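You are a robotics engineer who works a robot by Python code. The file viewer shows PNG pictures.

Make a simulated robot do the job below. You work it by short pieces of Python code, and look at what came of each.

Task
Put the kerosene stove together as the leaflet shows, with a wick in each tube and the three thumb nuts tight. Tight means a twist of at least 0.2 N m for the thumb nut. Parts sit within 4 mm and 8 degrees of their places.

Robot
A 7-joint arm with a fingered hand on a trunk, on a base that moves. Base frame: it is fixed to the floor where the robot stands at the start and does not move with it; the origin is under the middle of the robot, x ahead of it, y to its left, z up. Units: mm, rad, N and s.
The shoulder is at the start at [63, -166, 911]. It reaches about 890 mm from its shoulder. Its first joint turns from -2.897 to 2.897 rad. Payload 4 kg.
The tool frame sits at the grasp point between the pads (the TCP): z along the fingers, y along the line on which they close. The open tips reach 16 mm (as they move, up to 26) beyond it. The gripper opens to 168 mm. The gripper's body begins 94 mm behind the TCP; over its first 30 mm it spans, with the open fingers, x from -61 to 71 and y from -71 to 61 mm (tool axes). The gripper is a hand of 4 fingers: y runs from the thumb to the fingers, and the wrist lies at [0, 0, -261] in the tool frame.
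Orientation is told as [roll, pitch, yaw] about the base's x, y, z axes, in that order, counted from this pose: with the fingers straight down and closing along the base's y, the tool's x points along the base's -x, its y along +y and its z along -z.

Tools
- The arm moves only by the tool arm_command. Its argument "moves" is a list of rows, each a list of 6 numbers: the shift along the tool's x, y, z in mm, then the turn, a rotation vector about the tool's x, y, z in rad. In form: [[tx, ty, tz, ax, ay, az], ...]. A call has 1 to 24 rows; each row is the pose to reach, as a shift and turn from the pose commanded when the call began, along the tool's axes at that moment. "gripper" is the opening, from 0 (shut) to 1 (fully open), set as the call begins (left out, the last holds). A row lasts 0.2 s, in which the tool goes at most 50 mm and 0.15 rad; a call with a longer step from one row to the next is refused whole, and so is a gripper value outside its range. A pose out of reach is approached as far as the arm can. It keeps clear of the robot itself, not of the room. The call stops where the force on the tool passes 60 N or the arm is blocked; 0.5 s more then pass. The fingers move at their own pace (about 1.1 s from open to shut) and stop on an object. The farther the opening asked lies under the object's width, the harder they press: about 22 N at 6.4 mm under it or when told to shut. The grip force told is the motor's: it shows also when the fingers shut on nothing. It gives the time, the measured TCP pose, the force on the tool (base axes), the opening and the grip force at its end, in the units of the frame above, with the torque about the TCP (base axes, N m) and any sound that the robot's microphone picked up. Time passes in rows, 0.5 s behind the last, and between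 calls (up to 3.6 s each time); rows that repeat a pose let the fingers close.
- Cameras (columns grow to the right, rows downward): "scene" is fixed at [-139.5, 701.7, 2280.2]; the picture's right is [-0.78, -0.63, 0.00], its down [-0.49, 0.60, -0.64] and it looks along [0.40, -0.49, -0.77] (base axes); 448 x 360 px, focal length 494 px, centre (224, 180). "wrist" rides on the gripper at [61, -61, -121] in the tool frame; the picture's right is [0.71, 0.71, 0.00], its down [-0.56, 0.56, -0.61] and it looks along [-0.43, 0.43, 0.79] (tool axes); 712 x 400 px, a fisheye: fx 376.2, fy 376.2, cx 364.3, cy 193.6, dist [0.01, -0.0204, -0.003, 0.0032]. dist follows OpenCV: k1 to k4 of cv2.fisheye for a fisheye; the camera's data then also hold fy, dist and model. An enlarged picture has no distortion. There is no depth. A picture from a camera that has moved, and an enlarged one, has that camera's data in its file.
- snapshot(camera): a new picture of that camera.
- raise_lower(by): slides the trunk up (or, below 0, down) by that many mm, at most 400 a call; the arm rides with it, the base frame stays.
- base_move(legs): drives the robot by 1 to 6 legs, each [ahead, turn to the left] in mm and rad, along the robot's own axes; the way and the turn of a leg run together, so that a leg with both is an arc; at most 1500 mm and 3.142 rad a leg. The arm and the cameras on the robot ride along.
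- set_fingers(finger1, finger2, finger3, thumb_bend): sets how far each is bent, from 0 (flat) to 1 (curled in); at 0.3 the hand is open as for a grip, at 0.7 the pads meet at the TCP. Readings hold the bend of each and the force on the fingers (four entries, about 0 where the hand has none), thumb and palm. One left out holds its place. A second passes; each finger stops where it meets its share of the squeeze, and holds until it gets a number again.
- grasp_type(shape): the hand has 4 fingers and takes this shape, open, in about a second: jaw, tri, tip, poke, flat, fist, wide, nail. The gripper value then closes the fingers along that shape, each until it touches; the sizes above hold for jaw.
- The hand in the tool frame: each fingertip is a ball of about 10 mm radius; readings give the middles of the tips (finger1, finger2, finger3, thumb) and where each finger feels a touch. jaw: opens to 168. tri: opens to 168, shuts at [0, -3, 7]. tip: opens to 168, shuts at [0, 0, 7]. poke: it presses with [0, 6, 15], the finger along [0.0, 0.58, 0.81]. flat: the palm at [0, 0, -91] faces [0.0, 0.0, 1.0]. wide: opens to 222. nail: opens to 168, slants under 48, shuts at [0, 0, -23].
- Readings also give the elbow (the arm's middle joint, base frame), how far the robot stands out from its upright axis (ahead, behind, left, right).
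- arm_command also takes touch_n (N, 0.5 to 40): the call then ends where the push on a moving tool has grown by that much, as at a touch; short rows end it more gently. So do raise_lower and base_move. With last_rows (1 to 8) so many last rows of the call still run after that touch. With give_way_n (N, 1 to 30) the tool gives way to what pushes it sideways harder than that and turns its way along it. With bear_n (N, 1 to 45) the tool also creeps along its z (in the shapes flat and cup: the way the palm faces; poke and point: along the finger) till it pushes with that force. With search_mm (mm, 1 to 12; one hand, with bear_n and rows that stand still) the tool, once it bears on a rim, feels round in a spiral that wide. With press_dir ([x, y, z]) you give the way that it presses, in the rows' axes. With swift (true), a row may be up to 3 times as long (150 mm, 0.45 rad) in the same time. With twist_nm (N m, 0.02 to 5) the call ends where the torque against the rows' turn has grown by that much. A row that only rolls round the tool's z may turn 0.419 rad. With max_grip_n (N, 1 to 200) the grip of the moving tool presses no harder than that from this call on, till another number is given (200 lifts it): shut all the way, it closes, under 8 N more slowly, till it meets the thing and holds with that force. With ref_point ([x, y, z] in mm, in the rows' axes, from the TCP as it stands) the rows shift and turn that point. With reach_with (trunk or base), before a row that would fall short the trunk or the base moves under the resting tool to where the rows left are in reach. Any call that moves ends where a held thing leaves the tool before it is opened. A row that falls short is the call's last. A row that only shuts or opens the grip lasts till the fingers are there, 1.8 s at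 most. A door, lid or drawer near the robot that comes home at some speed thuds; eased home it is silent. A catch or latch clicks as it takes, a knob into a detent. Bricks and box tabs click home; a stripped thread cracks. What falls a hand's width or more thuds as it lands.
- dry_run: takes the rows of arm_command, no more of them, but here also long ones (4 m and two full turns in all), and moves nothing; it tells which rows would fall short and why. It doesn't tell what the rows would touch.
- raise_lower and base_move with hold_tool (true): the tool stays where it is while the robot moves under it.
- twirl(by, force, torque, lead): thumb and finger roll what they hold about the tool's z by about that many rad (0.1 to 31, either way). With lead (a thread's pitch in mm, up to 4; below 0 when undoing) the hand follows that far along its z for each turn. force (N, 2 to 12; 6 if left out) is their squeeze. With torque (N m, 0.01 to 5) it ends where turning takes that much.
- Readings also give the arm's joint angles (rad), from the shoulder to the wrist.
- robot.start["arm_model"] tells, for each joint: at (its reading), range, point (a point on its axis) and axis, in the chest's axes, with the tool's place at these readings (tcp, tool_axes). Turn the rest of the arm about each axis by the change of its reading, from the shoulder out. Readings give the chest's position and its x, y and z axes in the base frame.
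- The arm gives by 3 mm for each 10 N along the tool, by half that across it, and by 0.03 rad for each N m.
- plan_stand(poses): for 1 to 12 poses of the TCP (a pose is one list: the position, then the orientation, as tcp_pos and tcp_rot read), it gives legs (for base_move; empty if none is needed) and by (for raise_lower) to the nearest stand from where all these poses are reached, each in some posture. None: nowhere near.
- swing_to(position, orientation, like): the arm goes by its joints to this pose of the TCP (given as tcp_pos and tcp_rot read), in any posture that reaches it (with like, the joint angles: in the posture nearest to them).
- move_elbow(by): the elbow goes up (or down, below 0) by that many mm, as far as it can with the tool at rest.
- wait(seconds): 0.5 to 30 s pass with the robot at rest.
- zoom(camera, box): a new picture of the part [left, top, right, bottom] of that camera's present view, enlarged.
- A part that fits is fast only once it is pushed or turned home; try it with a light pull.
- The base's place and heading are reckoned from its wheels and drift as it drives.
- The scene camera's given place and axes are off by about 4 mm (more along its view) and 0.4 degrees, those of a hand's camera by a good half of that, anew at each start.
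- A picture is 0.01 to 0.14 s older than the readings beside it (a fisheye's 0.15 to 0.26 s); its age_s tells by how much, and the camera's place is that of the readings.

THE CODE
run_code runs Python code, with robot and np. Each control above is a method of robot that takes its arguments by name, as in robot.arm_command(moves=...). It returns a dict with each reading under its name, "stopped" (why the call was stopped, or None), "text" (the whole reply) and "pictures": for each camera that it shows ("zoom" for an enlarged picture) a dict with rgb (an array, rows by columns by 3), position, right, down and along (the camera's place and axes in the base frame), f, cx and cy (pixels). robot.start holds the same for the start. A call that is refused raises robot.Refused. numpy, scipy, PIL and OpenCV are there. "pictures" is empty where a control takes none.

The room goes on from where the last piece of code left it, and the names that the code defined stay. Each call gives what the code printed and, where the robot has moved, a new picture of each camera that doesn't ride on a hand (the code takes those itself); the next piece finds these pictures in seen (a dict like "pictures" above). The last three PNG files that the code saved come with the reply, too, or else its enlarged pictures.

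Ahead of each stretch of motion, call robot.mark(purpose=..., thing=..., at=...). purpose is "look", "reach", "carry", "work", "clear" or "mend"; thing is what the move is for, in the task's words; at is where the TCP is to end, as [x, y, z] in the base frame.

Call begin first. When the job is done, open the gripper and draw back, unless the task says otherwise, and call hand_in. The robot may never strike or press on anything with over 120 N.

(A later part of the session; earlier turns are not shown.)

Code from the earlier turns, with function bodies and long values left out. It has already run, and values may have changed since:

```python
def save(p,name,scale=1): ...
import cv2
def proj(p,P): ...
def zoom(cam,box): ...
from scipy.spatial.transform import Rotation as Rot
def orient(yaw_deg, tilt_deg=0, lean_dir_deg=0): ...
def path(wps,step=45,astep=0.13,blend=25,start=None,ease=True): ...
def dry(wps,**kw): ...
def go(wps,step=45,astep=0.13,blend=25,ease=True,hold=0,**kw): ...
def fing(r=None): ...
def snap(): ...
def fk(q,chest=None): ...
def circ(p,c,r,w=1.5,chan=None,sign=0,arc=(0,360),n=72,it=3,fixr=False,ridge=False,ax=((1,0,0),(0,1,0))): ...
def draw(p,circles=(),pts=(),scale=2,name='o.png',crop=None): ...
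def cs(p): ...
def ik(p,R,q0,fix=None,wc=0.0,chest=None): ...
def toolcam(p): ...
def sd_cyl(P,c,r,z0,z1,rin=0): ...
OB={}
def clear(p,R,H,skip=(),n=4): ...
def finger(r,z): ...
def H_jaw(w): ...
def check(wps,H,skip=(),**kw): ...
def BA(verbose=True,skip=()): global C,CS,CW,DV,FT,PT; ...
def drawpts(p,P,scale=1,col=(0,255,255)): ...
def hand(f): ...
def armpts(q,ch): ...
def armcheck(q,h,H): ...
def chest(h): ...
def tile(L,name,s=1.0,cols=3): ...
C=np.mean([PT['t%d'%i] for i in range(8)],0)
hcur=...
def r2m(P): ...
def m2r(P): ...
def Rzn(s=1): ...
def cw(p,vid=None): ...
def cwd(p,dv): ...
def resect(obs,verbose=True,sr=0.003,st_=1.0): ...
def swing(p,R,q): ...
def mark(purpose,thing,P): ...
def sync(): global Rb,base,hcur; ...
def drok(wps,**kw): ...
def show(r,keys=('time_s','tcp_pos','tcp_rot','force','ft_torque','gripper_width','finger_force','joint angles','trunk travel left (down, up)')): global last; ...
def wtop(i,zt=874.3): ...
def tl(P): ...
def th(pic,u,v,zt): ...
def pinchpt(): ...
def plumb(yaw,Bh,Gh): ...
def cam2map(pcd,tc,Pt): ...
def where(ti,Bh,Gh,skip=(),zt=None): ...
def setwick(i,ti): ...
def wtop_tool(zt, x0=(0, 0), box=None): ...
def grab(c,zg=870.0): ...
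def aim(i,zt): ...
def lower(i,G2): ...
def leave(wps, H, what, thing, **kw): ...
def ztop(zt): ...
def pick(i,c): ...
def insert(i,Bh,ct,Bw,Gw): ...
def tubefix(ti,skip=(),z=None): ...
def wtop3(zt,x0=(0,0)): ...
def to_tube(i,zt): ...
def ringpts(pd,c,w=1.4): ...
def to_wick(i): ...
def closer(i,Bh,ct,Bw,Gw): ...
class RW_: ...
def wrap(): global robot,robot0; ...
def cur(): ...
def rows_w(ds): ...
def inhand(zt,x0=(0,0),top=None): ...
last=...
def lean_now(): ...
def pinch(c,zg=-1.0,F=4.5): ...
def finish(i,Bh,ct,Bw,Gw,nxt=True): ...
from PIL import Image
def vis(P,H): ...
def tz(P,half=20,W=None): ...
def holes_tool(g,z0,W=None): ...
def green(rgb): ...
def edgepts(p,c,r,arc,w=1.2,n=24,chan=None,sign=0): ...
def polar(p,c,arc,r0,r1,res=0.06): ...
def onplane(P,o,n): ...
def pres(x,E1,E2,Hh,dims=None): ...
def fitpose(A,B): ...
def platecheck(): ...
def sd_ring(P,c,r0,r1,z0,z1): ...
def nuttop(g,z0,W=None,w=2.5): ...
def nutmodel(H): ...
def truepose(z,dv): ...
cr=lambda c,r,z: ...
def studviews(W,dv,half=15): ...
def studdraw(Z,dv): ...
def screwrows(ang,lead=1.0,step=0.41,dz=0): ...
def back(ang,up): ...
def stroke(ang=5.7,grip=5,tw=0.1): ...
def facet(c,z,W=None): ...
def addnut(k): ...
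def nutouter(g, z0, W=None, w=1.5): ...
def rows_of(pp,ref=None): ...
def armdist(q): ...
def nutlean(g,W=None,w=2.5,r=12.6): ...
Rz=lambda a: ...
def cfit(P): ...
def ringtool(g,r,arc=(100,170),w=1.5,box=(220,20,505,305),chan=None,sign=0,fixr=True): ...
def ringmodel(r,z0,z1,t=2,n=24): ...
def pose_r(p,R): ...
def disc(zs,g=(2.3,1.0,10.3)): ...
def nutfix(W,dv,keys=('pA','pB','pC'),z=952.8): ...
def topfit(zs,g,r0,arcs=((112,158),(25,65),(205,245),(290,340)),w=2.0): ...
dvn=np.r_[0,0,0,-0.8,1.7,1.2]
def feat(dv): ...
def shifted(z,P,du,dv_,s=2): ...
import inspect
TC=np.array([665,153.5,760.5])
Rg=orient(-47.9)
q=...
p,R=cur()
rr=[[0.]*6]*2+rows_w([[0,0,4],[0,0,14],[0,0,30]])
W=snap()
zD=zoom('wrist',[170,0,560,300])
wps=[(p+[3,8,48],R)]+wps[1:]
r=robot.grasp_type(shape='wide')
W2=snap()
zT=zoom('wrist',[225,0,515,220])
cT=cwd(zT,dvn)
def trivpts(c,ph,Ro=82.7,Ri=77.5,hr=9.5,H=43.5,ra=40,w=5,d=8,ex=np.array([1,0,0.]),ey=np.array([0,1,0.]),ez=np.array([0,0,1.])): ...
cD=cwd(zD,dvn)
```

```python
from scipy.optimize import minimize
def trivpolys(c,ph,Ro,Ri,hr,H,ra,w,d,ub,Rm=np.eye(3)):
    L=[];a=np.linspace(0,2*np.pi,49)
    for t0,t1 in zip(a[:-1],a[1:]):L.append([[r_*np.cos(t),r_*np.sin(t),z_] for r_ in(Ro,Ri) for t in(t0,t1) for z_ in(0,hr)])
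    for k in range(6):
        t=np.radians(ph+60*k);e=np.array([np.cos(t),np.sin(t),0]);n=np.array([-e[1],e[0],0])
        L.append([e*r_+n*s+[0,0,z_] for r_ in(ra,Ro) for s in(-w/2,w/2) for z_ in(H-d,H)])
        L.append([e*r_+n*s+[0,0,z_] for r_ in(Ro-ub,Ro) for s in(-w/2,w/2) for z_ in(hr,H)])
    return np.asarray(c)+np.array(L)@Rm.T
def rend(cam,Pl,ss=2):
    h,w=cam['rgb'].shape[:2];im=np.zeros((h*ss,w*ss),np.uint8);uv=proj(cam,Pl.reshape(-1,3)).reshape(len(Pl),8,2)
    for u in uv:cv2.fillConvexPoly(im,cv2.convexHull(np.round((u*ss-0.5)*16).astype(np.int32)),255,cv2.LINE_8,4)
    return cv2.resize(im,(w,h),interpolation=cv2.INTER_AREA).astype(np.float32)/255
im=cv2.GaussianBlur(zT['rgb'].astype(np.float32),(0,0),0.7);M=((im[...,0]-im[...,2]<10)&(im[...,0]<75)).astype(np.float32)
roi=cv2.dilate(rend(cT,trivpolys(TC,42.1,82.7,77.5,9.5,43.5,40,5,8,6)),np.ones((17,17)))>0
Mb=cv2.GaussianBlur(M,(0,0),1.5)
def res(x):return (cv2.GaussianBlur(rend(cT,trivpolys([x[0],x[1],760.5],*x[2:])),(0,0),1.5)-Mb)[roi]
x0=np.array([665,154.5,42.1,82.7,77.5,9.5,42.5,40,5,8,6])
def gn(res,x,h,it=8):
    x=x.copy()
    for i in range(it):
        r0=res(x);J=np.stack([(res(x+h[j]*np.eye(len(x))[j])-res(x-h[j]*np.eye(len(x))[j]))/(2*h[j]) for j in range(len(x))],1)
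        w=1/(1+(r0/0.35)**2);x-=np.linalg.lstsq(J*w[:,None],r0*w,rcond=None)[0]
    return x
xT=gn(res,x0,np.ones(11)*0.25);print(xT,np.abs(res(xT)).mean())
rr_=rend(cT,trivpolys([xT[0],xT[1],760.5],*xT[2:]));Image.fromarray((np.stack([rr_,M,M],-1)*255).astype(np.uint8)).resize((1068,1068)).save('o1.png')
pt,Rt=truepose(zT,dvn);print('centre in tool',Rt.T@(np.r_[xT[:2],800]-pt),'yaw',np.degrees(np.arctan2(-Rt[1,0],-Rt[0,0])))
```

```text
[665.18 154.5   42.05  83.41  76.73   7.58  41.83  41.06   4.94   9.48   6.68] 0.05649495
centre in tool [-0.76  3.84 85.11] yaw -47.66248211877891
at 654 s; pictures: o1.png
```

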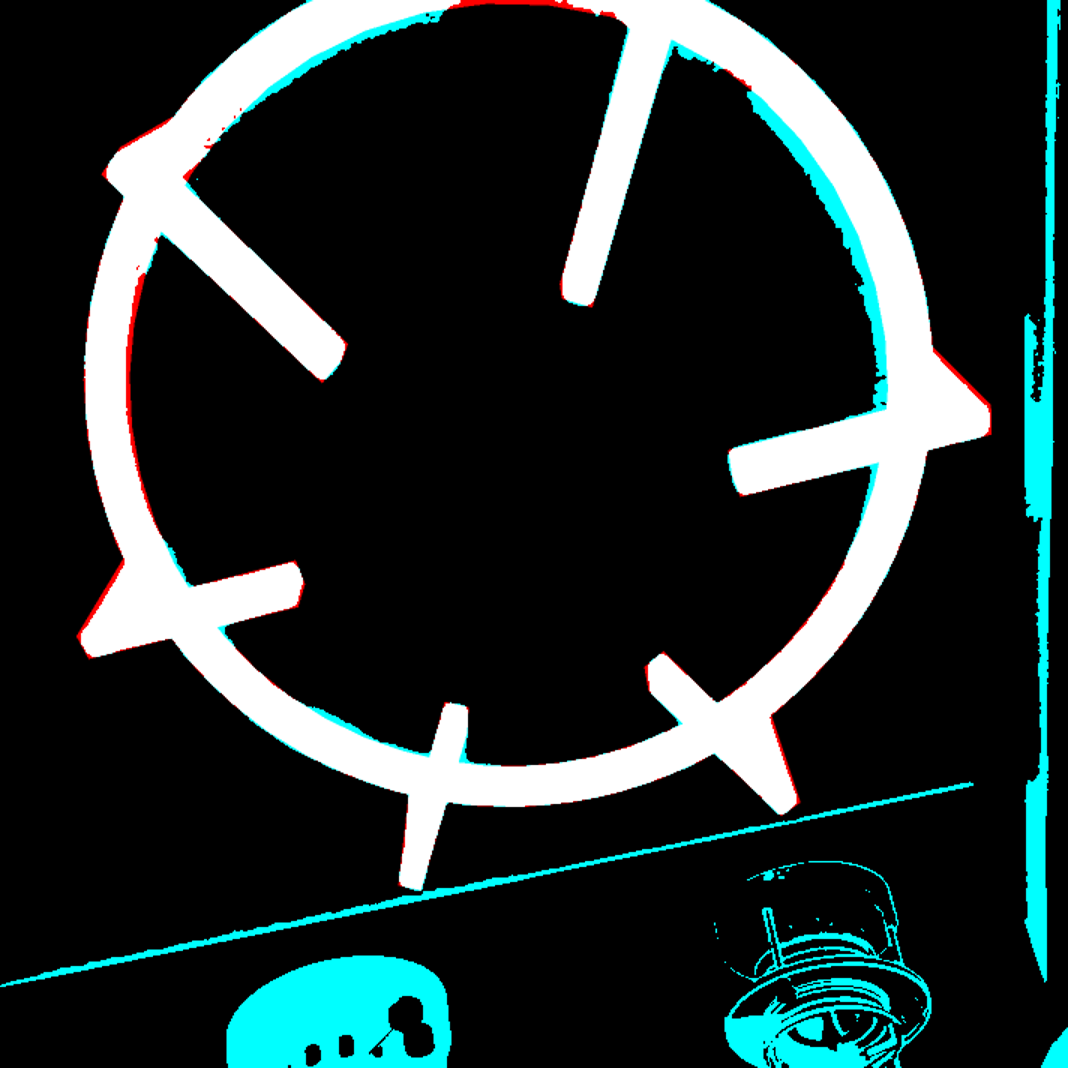

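```python
wrap();p,R=cur();HC3=np.array([1.6,0.1,0])
Rg=orient(-47.95);TC=np.r_[xT[:2],760.5]
Tg=np.r_[(TC-Rg@HC3-(pt-p))[:2],803]
print(p,pt,Tg)
OB.pop('triv',None)
print(clear(Tg,Rg,hand([(101,-6)]*4)))
r=go([(np.r_[Tg[:2],850],Rg),(Tg,Rg)],step=22,blend=15,gripper=180/222);fing()
W=snap();save(W,'o2.png',1.5)
zT=zoom('wrist',[150,0,590,330]);cT=cwd(zT,dvn)
Image.fromarray(drawpts(cT,trivpts(TC,42.05,82.5,77.3,8.5,42,41,5,10),2)).save('o1.png')
pt,Rt=truepose(zT,dvn);print(pt,Rt[:,2])
```

```text
[664.96 149.74 883.6 ] [662.29 152.17 885.12] [668.85 150.81 803.  ]
[(23.3, 'leaf'), (35.6, 'leaffoot'), (39.3, 'table'), (95.0, 'tank')]
stopped: None | time_s=655.2 tcp_po=[664.8, 153.3, 802.2] tcp_ro=[-0.005, 0.007, -0.831] force=[0.1, -0.5, -0.6] ft_tor=[-0.02, -0.04, -0.03] grippe=181.6 finger=0.0 joint =[0.354, -1.288, 0.942, 1.311, -0.012, 0.887, 0.429] trunk =[-588.0, 2.0]
{'gripper_width': 181.6, 'finger_force': 0.0, 'shape': 'wide', 'bend': [0.26, 0.25, 0.26, 0.31], 'finger forces': [0.1, 0.1, 0.0, 0.0, 0.0, 0.0], 'fingertips': [[99.5, 0.3, 2.4], [-0.3, 100.5, 2.9], [-99.5, -0.1, 2.9], [0.1, -98.5, 3.1]]}
[666.09 152.85 804.33] [-0.01  0.   -1.  ]
at 655 s; pictures: scene, o2.png, o1.png
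```

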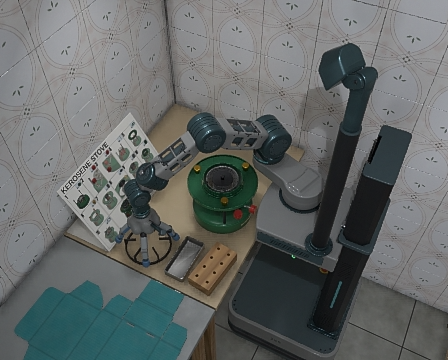

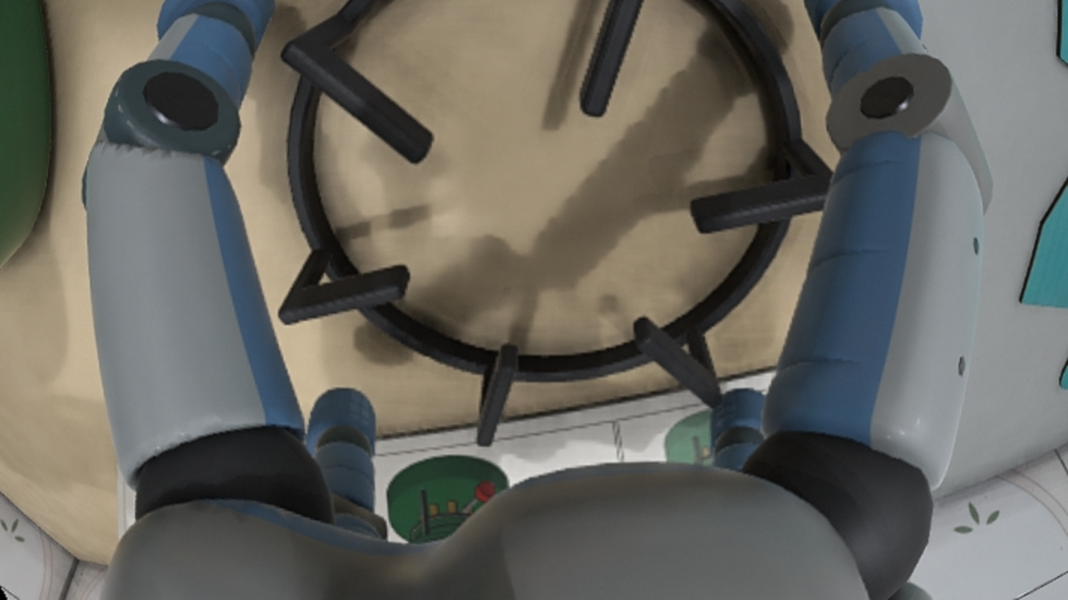

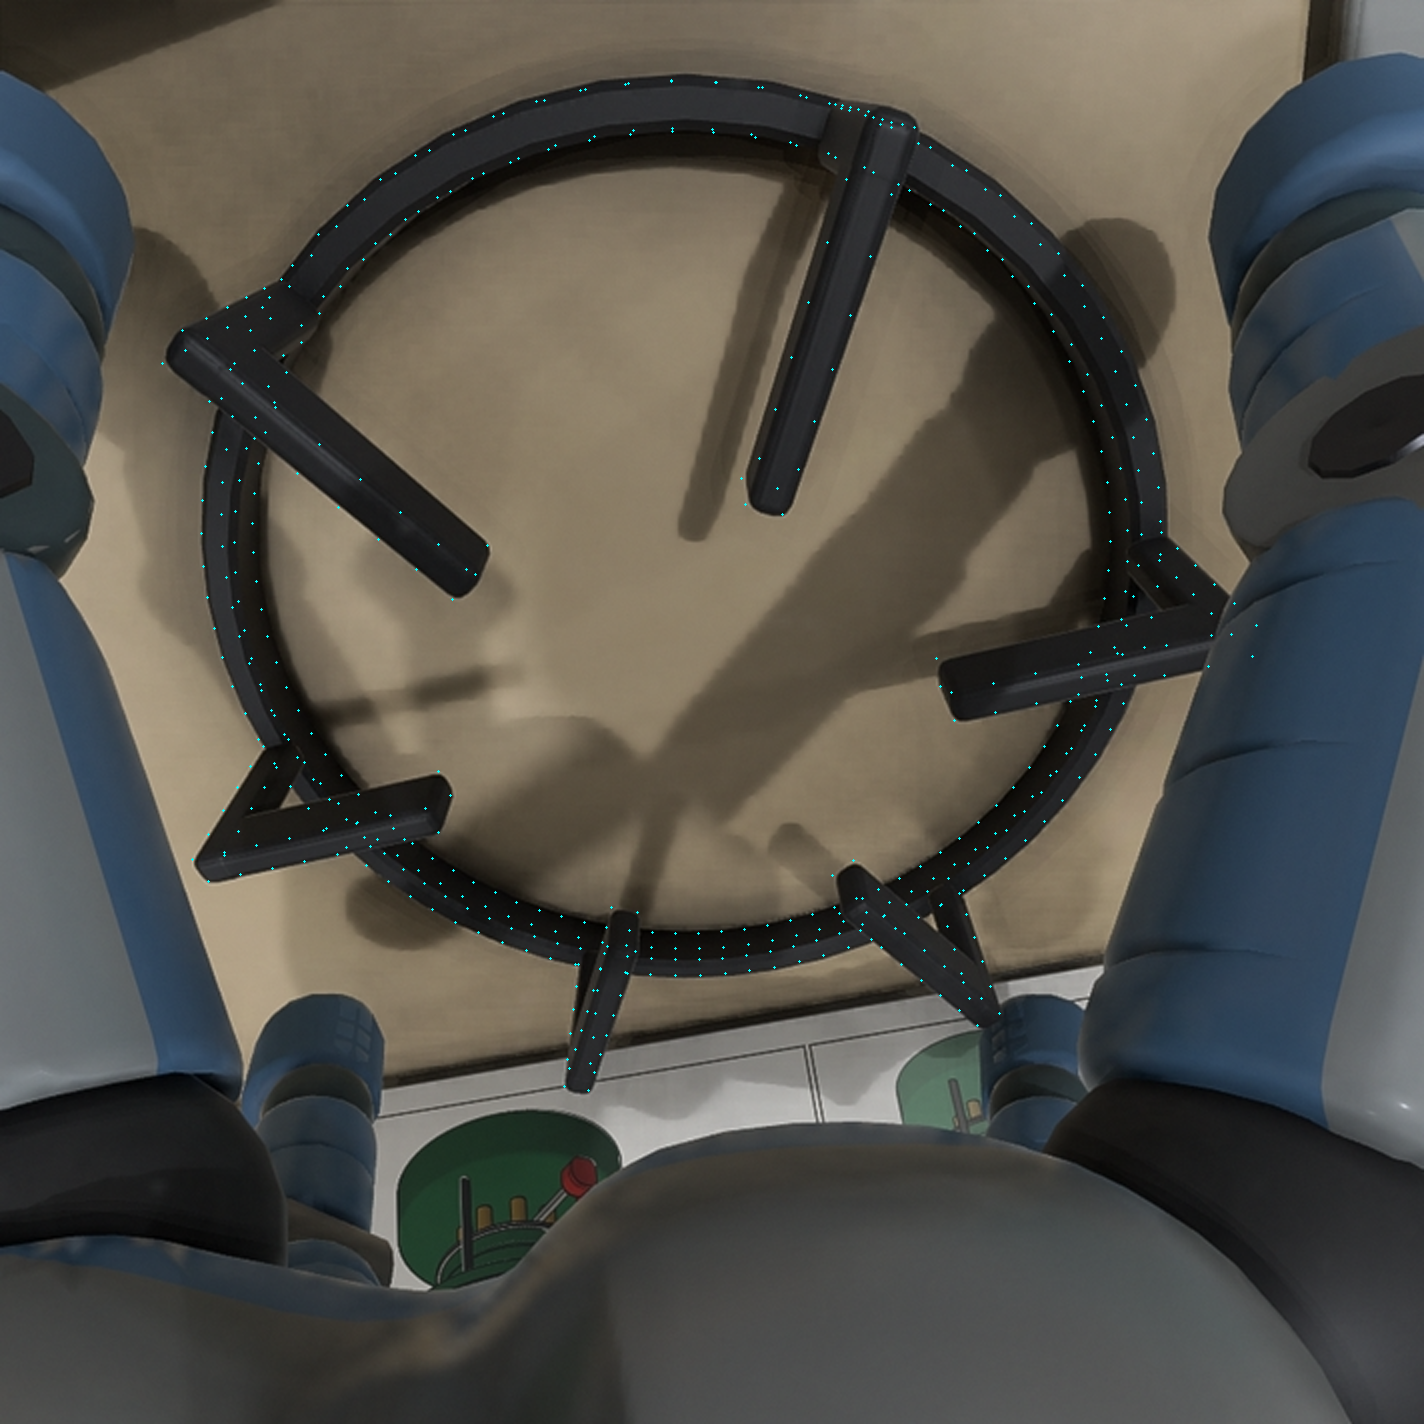

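```python
def dark(z):
    im=cv2.GaussianBlur(z['rgb'].astype(np.float32),(0,0),0.7);return ((im[...,0]-im[...,2]<9)&(im[...,0]<75)&(im[...,2]-im[...,0]<14)).astype(np.float32)
tT=toolcam(zT);M=dark(zT);Mb=cv2.GaussianBlur(M,(0,0),1.2)
Fl=np.diag([-1.,1,-1])
SZ=[83.0,77.2,8.0,42,41,5,9.5,6.7]
def tmodel(x,sz=SZ):return trivpolys(x[:3],x[3],*sz,Rm=Rot.from_rotvec(np.radians([x[4],x[5],0])).as_matrix()@Fl)
c0t=Rt.T@(TC-pt);Q=Rt.T@Fl.T@np.eye(3)
up=Rt.T@np.array([0,0,1.]);x0=np.r_[c0t,90-0.3,np.degrees(up[1]),-np.degrees(up[0])];print(x0)
roi=cv2.dilate(rend(tT,tmodel(x0)),np.ones((11,11)))>0;roi[270:345,600:]=False;roi[490:,490:]=False
def res(x):return (cv2.GaussianBlur(rend(tT,tmodel(np.r_[x[:4],x0[4:]],[SZ[0],SZ[1],SZ[2],x[4]]+SZ[4:])),(0,0),1.2)-Mb)[roi]
xh=gn(res,np.r_[x0[:4],42],np.ones(5)*0.25);print(xh,np.abs(res(xh)).mean())
xf=np.r_[xh[:4],x0[4:]];Rm_=Rot.from_rotvec(np.radians([xf[4],xf[5],0])).as_matrix()@Fl
print('top centre in tool',xf[:3]+Rm_@[0,0,xh[4]],'corners',[xf[:3]+Rm_@[82.3*np.cos(np.radians(xf[3]+k)),82.3*np.sin(np.radians(xf[3]+k)),xh[4]] for k in(0,180)])
rr_=rend(tT,tmodel(xf,SZ[:3]+[xh[4]]+SZ[4:]));Image.fromarray((np.stack([rr_,M,M],-1)*255).astype(np.uint8)).resize((1068,1068)).save('o1.png')
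```

```text
[ 1.58  0.52 43.84 89.7  -0.12 -0.33]
[ 2.03  0.86 43.83 89.7  42.24] 0.07350899
top centre in tool [2.27 0.77 1.59] corners [array([ 1.84, 83.07,  1.41]), array([  2.71, -81.53,   1.76])]
at 655 s; pictures: o1.png
```

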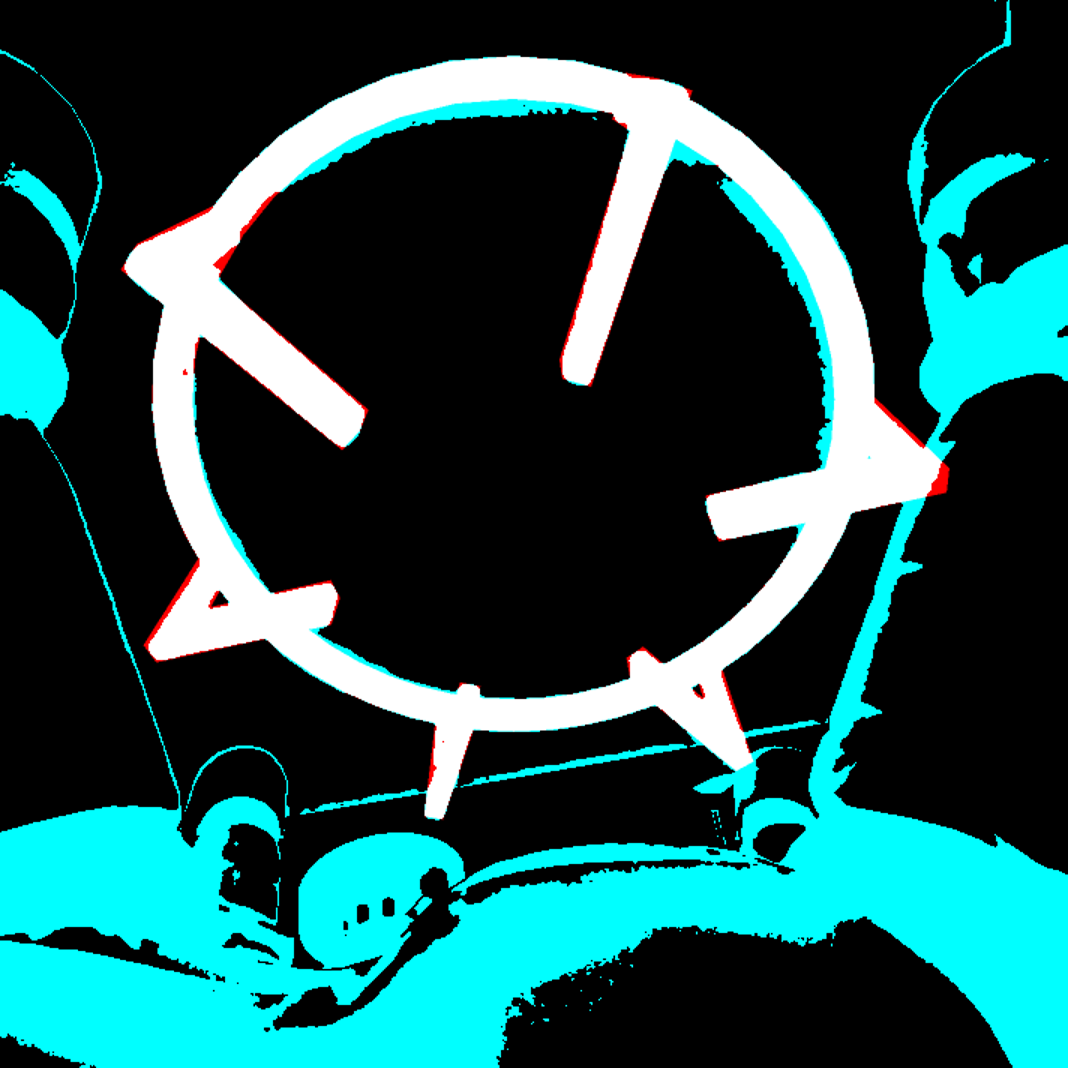

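```python
wrap()
r=robot.arm_command(moves=[[0.65,0.65,-1.4,0,0,0]],max_grip_n=14);show(r)
r=robot.set_fingers(finger2=0.40,thumb_bend=0.40);show(r);fing();print(r['text'].split('\n')[-1])
W=snap();save(W,'o2.png',1.5)
z1=tz([1.6,-83,5],30);z2=tz([1.6,83,5],30);tile([z1,z2],'o1.png',1.0,2)
```

```text
stopped: None | time_s=655.6 tcp_po=[663.6, 154.7, 803.9] tcp_ro=[-0.003, 0.007, -0.831] force=[0.2, 0.1, 0.1] ft_tor=[-0.03, 0.0, 0.03] grippe=181.6 finger=0.1 joint =[0.349, -1.285, 0.941, 1.307, -0.012, 0.892, 0.429] trunk =[-576.0, 14.0]
stopped: None | time_s=656.9 tcp_po=[663.1, 154.3, 804.0] tcp_ro=[-0.005, 0.006, -0.829] force=[-1.9, -1.0, -0.1] ft_tor=[-0.08, 0.12, -0.02] grippe=112.2 finger=6.8 joint =[0.349, -1.285, 0.941, 1.307, -0.014, 0.895, 0.431] trunk =[-576.0, 14.0]
{'gripper_width': 112.2, 'finger_force': 6.8, 'shape': 'fingers', 'bend': [0.26, 0.24, 0.26, 0.35], 'finger forces': [0.0, 6.0, 0.1, 0.0, 7.8, 0.0], 'fingertips': [[99.5, 0.3, 2.4], [0.4, 102.6, 1.5], [-99.5, -0.1, 2.9], [-0.3, -80.2, 7.9]], 'touch': [None, [-0.3, 93.5, -2.2], None, [0.2, -72.0, 1.8]]}
stops so far: 2
at 657 s; pictures: scene, o2.png, o1.png
```

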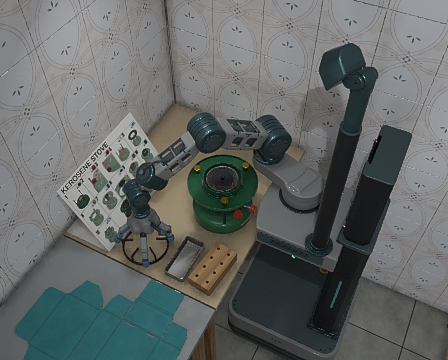

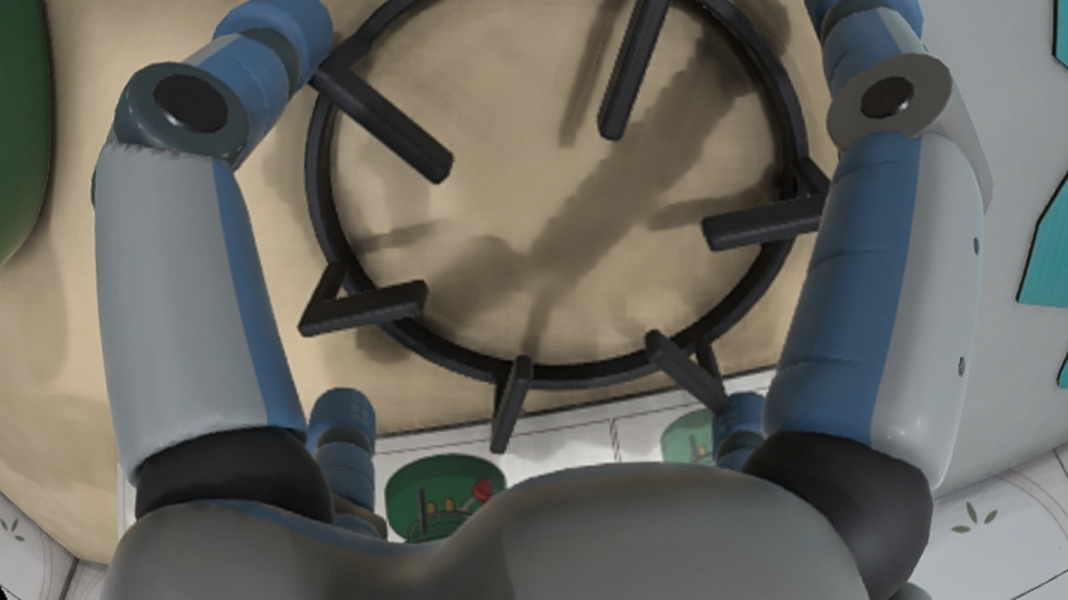

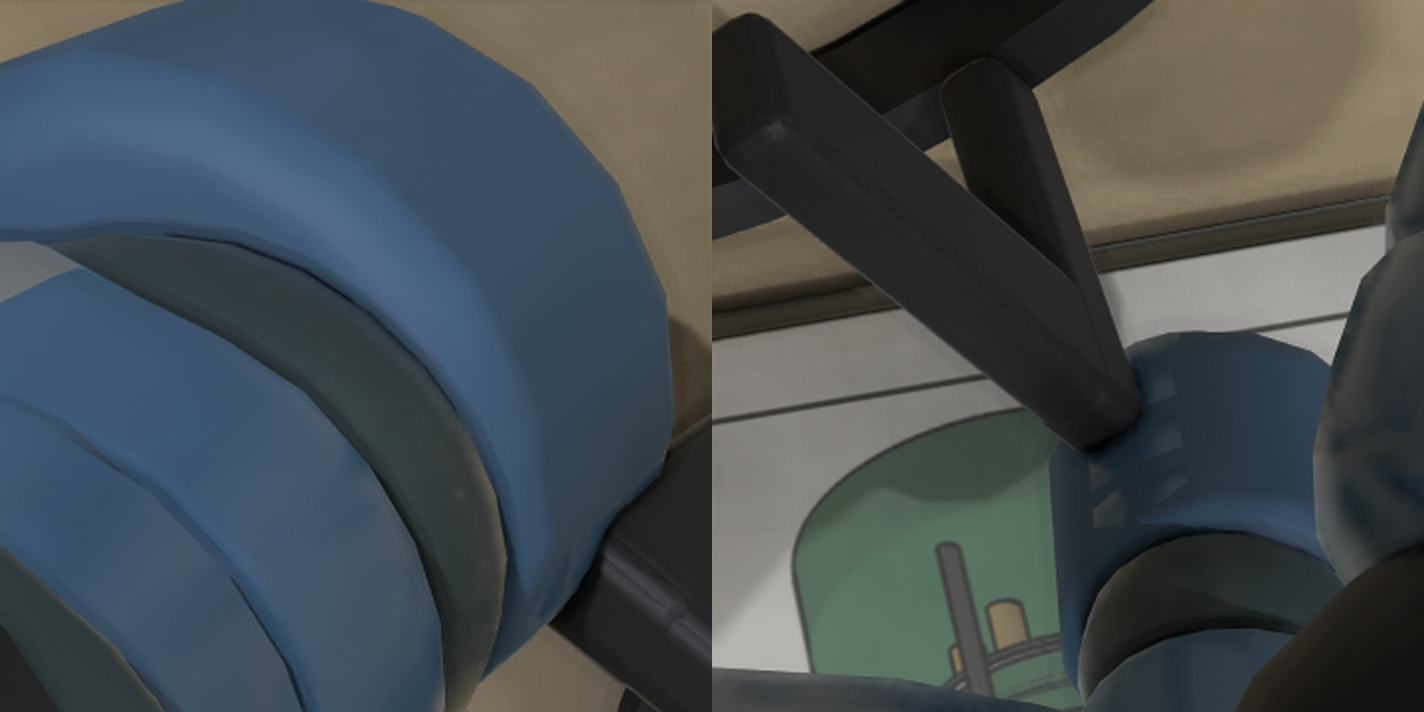

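```python
wrap();sync();q=np.array(last['joint angles']);armdist(q);P_=fk(q,chest(hcur))[2];print(P_[:4],hcur)
S=robot.snapshot(camera='scene')['pictures']['scene']
zS2=zoom('scene',[205,95,325,205]);c_=cs(zS2)
ax2=fk(q,chest(hcur))[3][1];e1=np.cross(ax2,[0,0,1.]);e1/=np.linalg.norm(e1)
im=draw(c_,[(P_[1]+ax2*s,r_,(e1,np.array([0,0,1.]))) for s,r_ in((-60,58),(60,58))],[P_[1],np.r_[PT['pB'][:2],953]],2.5,'o1.png');print(ax2)
zT=zoom('wrist',[150,0,590,330]);tT=toolcam(zT);Mb=cv2.GaussianBlur(dark(zT),(0,0),1.2)
x0=xf+[-0.6,10,1.4,0,0,0];roi=cv2.dilate(rend(tT,tmodel(x0)),np.ones((21,21)))>0;roi[270:345,600:]=False;roi[500:,490:]=False
res=lambda x:(cv2.GaussianBlur(rend(tT,tmodel(x)),(0,0),1.2)-Mb)[roi]
xh=gn(res,x0,np.ones(6)*0.25,10);print(x0,xh,np.abs(res(xh)).mean())
```

```text
[(12, 'NpB', 0), (16, 'plate', 0), (28, 'postB', 0), (44, 'drumS', 0), (57, 'sleeveO', 0)] room 176.0
[[ 314.15 -267.25  933.2 ]
 [ 478.92 -287.71 1013.19]
 [ 478.92 -287.7  1092.99]
 [ 571.79  -73.88 1218.42]] -6.599999999999909
[ 0. -0. -1.]
[ 1.43 10.86 45.23 89.7  -0.12 -0.33] [ 0.73  8.55 44.92 89.68  0.03 -0.33] 0.05665868
at 657 s; pictures: o1.png
```

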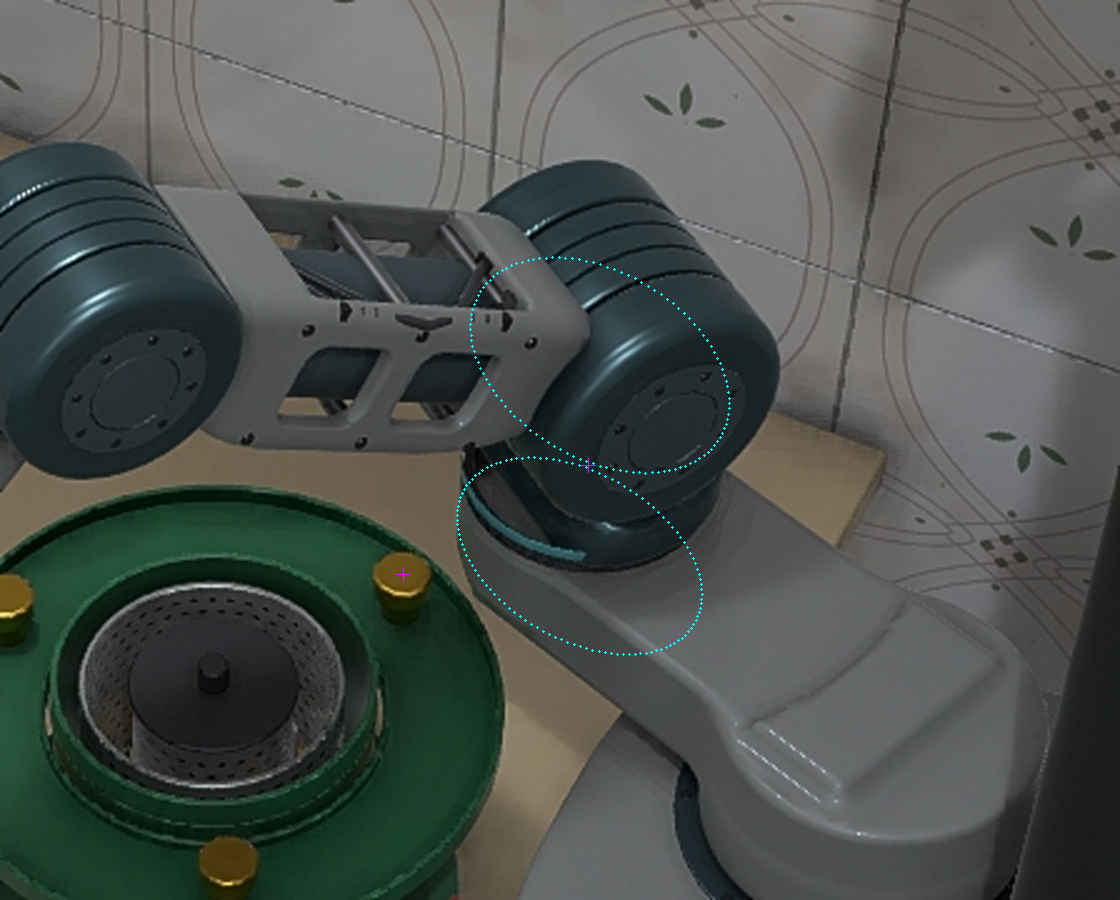

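```python
wrap();p,R=cur();mark('mend','pan support',p)
r=robot.grasp_type(shape='tip');show(r);fing()
zT=zoom('wrist',[150,0,590,330]);tT=toolcam(zT);Mb=cv2.GaussianBlur(dark(zT),(0,0),1.2)
x0=xh+[0,-5,0,0,0,0];roi=cv2.dilate(rend(tT,tmodel(x0)),np.ones((31,31)))>0;roi[270:345,600:]=False;roi[500:,490:]=False
xh=gn(res,x0,np.ones(6)*0.25,12);print(x0,xh,np.abs(res(xh)).mean())
rr_=rend(tT,tmodel(xh));M=dark(zT);tile([zT,(np.stack([rr_,M,M],-1)*255).astype(np.uint8)],'o1.png',1.0,2)
```

```text
stopped: None | time_s=657.8 tcp_po=[665.1, 154.9, 805.6] tcp_ro=[0.002, 0.001, -0.83] force=[1.5, 1.3, 1.9] ft_tor=[0.1, -0.09, -0.01] grippe=167.6 finger=0.2 joint =[0.346, -1.286, 0.941, 1.307, 0.002, 0.892, 0.428] trunk =[-576.0, 14.0]
{'gripper_width': 167.6, 'finger_force': 0.2, 'shape': 'tip', 'bend': [0.07, 0.26, 0.05, 0.3], 'finger forces': [0.1, 2.4, 0.0, 0.0, 0.0, 0.0], 'fingertips': [[122.2, -0.2, -11.4], [0.2, 99.6, 4.3], [-123.3, 0.3, -12.0], [0.2, -92.2, 7.0]], 'touch': [None, [0.1, 88.3, -1.7], None, None]}
[ 0.73  3.55 44.92 89.68  0.03 -0.33] [ 0.77  5.82 45.76 89.74  0.22 -0.23] 0.056925364
at 658 s; pictures: scene, o1.png
```

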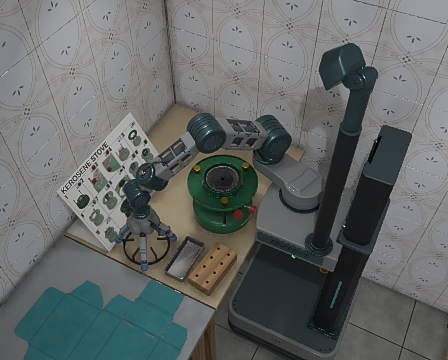

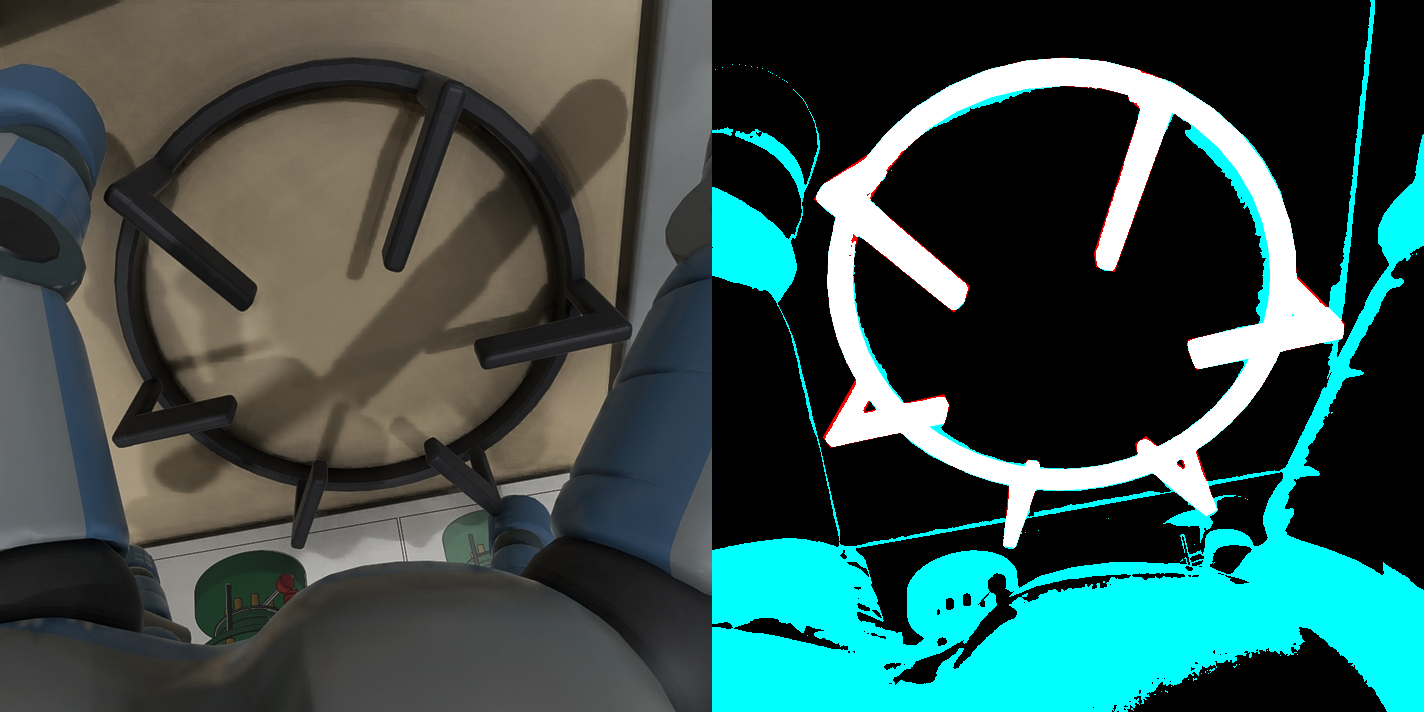

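```python
def fit_triv(x0,it=10,dil=21):
    global tT,Mb,roi,zT
    zT=zoom('wrist',[150,0,590,330]);tT=toolcam(zT);M=dark(zT);Mb=cv2.GaussianBlur(M,(0,0),1.2)
    roi=cv2.dilate(rend(tT,tmodel(x0)),np.ones((dil,dil)))>0;roi[505:,485:]=False
    x=gn(res,np.array(x0,float),np.ones(6)*0.25,it);Rm_=Rot.from_rotvec(np.radians([x[4],x[5],0])).as_matrix()@Fl
    print('triv',x,round(float(np.abs(res(x)).mean()),3),'corners',[x[:3]+Rm_@[82.3*np.cos(np.radians(x[3]+k)),82.3*np.sin(np.radians(x[3]+k)),42.2] for k in(0,180)])
    rr_=rend(tT,tmodel(x));tile([zT,(np.stack([rr_,M,M],-1)*255).astype(np.uint8)],'o1.png',1.0,2);return x
wrap()
r=robot.arm_command(moves=[[-0.5,5.3,0.3,0,0,0]]);show(r);fing()
xh=fit_triv(xh+[0.5,-5.5,-1,0,0,0])
```

```text
stopped: None | time_s=658.9 tcp_po=[667.6, 156.2, 804.9] tcp_ro=[-0.001, -0.001, -0.828] force=[-1.3, -0.5, 0.4] ft_tor=[0.08, -0.03, -0.01] grippe=167.7 finger=0.0 joint =[0.335, -1.271, 0.951, 1.292, 0.0, 0.901, 0.421] trunk =[-576.0, 14.0]
{'gripper_width': 167.7, 'finger_force': 0.0, 'shape': 'tip', 'bend': [0.04, 0.31, 0.05, 0.28], 'finger forces': [0.0, 2.0, 0.0, 0.1, 3.1, 0.0], 'fingertips': [[124.1, -0.2, -12.3], [-0.2, 92.1, 8.1], [-124.1, -0.1, -12.9], [-0.7, -95.9, 5.6]], 'touch': [None, [-0.4, 80.3, -1.9], None, [-0.2, -85.0, -2.4]]}
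triv [ 0.72 -2.23 44.86 89.73  0.38  0.09] 0.083 corners [array([ 0.26, 80.35,  3.21]), array([  1.04, -84.24,   2.1 ])]
at 659 s; pictures: scene, o1.png
```

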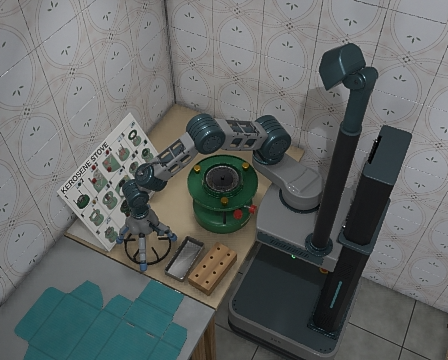

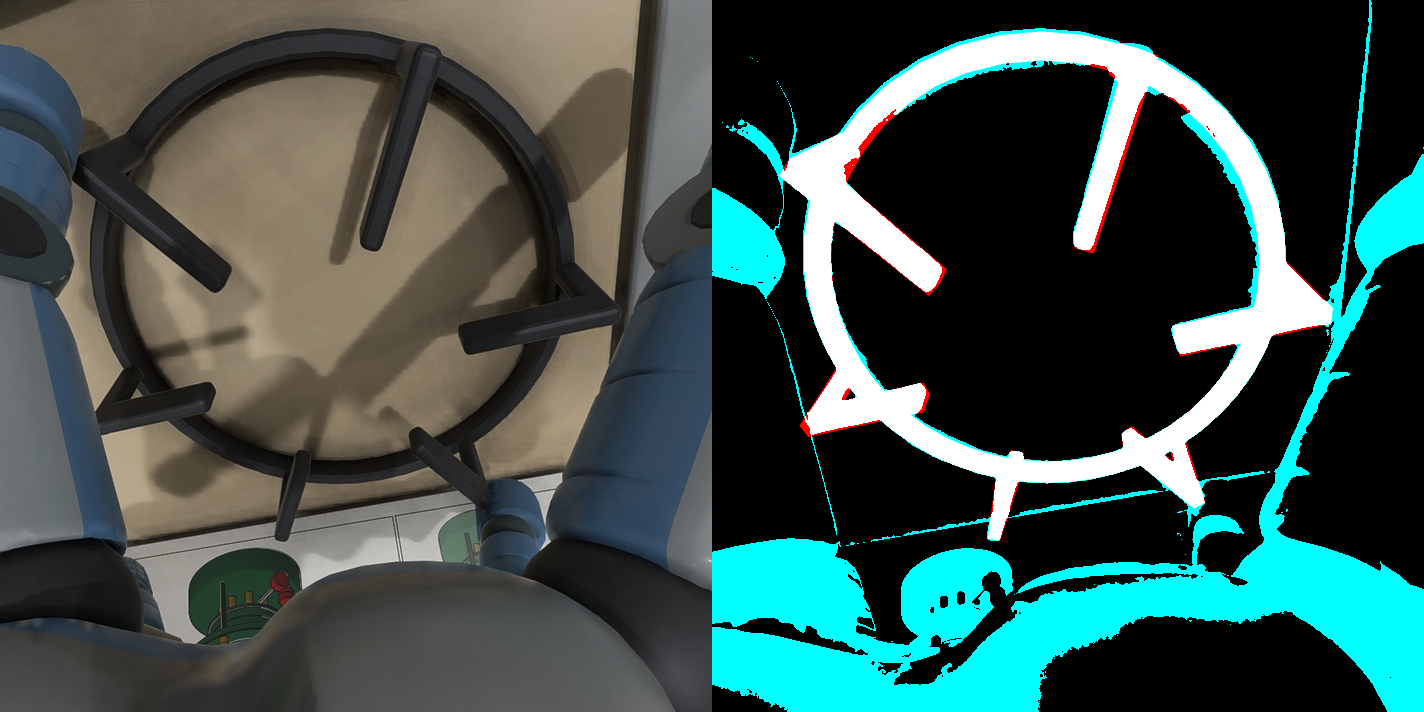

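```python
wrap()
r=robot.arm_command(moves=[[-0.6,-1.7,0,0,0,0]]*4,gripper=0.0,max_grip_n=20);show(r);fing();print(r['text'].split('\n')[-1])
xh=fit_triv(xh+[0.6,1.7,0,0,0,0],12)
```

```text
stopped: None | time_s=660.2 tcp_po=[668.2, 156.1, 805.5] tcp_ro=[-0.002, 0.001, -0.828] force=[-0.9, -0.3, 3.0] ft_tor=[-0.04, 0.09, -0.01] grippe=167.3 finger=19.9 joint =[0.337, -1.271, 0.948, 1.293, -0.002, 0.902, 0.421] trunk =[-576.0, 14.0]
{'gripper_width': 167.3, 'finger_force': 19.9, 'shape': 'tip', 'bend': [0.21, 0.31, 0.23, 0.29], 'finger forces': [0.0, 19.6, 0.0, 0.0, 20.4, 0.0], 'fingertips': [[104.0, 0.2, 2.2], [0.6, 90.5, 7.9], [-102.7, 0.3, 2.9], [0.4, -91.8, 7.2]], 'touch': [None, [-0.1, 82.1, -0.5], None, [0.4, -84.3, 0.5]]}
stops so far: 2
triv [ 1.11 -0.98 45.6  89.89 -0.01  0.24] 0.067 corners [array([ 0.78, 81.31,  3.39]), array([  1.09, -83.29,   3.42])]
at 660 s; pictures: scene, o1.png
```

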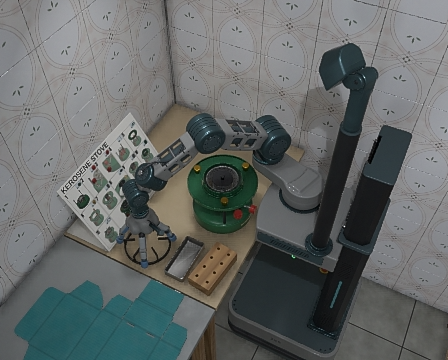

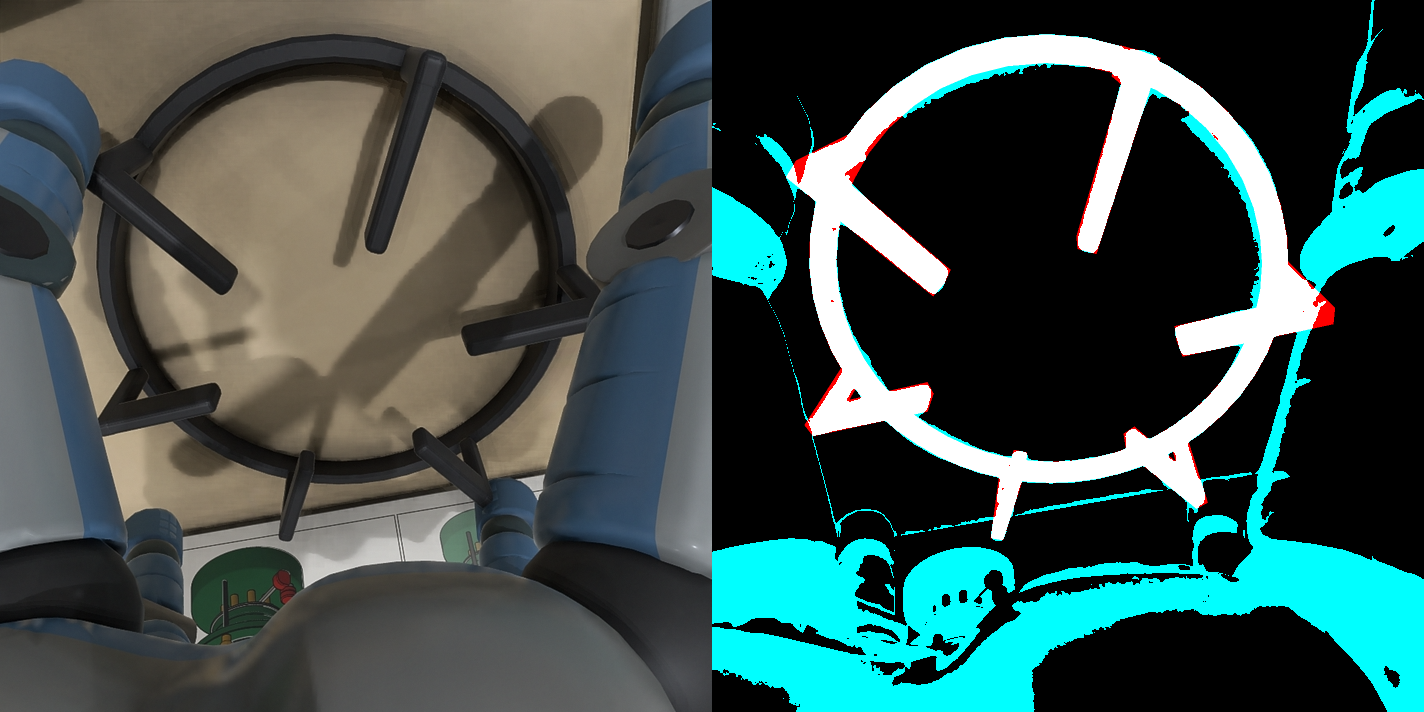

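```python
mark('carry','pan support',[561,-138,972])
x_before=xh.copy()
r=robot.arm_command(moves=rows_w([[0,0,3],[0,0,8],[0,0,14]]));show(r);fing();print(r['text'].split('\n')[-1])
xh=fit_triv(xh,8)
```

```text
stopped: None | time_s=661.5 tcp_po=[668.6, 156.1, 824.7] tcp_ro=[0.008, 0.002, -0.833] force=[1.0, 1.0, 14.4] ft_tor=[-0.03, -0.05, 0.08] grippe=162.6 finger=19.8 joint =[0.342, -1.274, 0.904, 1.302, 0.0, 0.93, 0.421] trunk =[-576.0, 14.0]
{'gripper_width': 162.6, 'finger_force': 19.8, 'shape': 'tip', 'bend': [0.27, 0.39, 0.27, 0.32], 'finger forces': [0.1, 13.7, 0.1, 0.0, 9.8, 0.0], 'fingertips': [[97.6, -0.3, 5.2], [0.0, 72.8, 11.7], [-97.7, -0.1, 5.0], [0.1, -78.4, 11.6]], 'touch': [None, [0.5, 75.6, 20.5], None, [0.5, -82.0, 18.9]]}
stops so far: 2
triv [ 0.72 -1.69 47.9  89.9  -0.86  0.24] 0.422 corners [array([ 0.39, 79.97,  4.46]), array([  0.69, -84.62,   6.94])]
at 661 s; pictures: scene, o1.png
```

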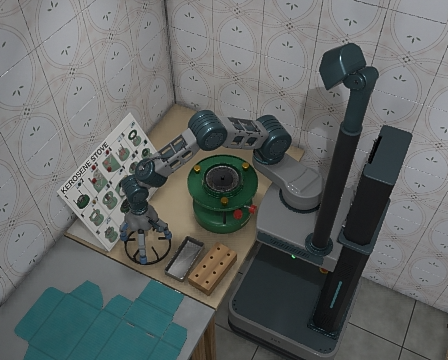

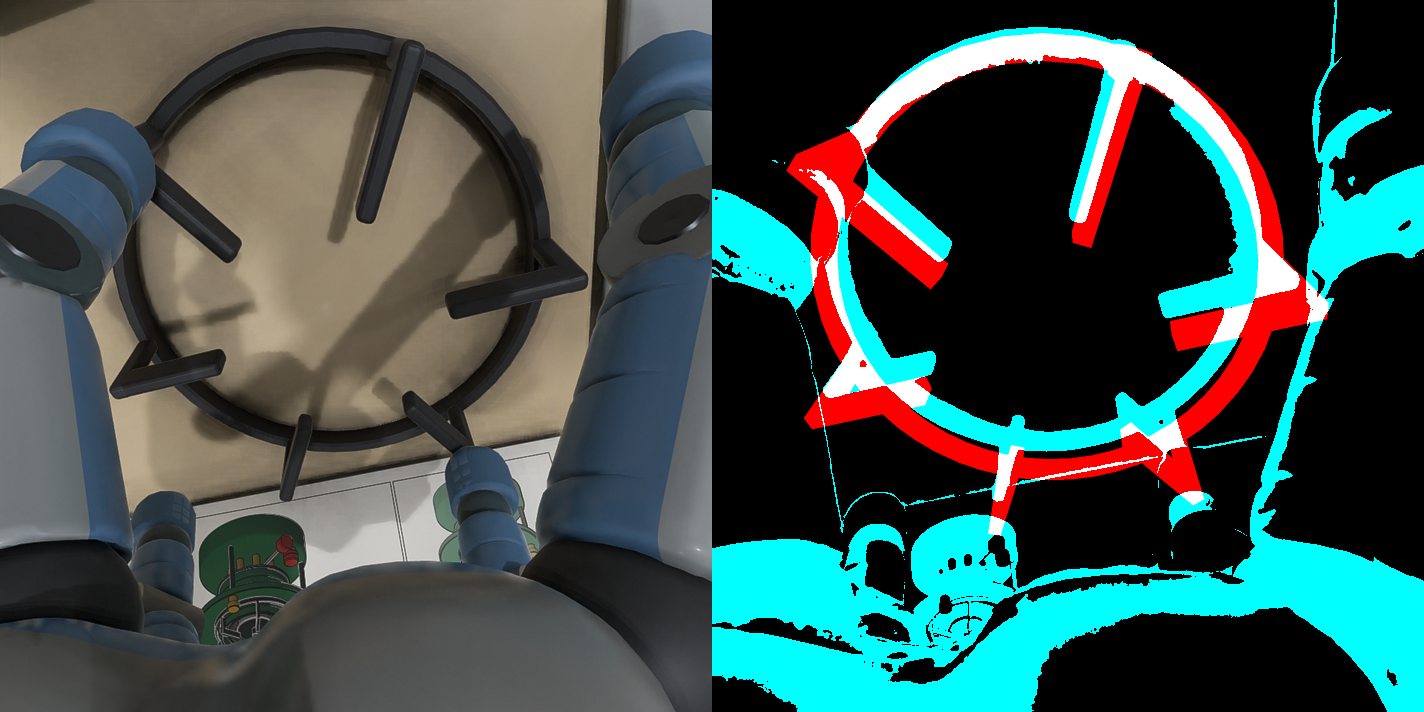

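```python
import linecache,re
keys=[k for k in linecache.cache if not k.endswith('.py') or 'piece' in k or 'code' in k]
print(len(keys),keys[:3],keys[-3:], fit_triv.__code__.co_filename)
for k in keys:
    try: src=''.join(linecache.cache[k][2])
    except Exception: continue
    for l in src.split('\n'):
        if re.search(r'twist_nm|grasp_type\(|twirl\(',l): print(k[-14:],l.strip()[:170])
```

```text
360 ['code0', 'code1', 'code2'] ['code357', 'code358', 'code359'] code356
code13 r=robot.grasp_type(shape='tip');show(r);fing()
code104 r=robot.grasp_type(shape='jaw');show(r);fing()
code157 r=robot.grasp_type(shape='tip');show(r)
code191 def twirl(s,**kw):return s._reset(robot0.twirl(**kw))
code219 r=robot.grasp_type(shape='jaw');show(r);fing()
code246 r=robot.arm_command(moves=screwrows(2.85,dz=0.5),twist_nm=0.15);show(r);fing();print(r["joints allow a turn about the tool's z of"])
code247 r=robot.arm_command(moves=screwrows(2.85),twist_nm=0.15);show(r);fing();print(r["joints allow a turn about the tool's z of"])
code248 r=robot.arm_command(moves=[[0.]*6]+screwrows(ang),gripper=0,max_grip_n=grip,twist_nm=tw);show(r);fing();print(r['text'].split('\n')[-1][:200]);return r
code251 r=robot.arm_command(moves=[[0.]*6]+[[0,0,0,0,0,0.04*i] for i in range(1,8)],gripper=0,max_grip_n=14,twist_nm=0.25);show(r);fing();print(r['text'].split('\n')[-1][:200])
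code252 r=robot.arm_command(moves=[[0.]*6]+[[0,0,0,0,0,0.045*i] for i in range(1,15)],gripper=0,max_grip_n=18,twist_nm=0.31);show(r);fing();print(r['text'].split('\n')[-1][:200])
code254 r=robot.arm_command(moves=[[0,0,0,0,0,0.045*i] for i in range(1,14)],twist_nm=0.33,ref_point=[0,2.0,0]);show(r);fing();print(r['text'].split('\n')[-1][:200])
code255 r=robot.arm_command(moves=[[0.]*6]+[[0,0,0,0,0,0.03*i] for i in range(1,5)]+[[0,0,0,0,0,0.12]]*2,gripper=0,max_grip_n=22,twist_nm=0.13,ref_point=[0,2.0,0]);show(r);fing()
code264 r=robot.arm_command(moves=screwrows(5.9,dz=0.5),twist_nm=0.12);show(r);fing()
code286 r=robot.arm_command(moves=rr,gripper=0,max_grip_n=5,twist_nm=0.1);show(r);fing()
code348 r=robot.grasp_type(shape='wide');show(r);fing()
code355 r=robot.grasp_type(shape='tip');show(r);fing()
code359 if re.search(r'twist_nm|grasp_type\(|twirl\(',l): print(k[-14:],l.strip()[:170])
at 661 s; pictures: none, as the robot has not moved
```

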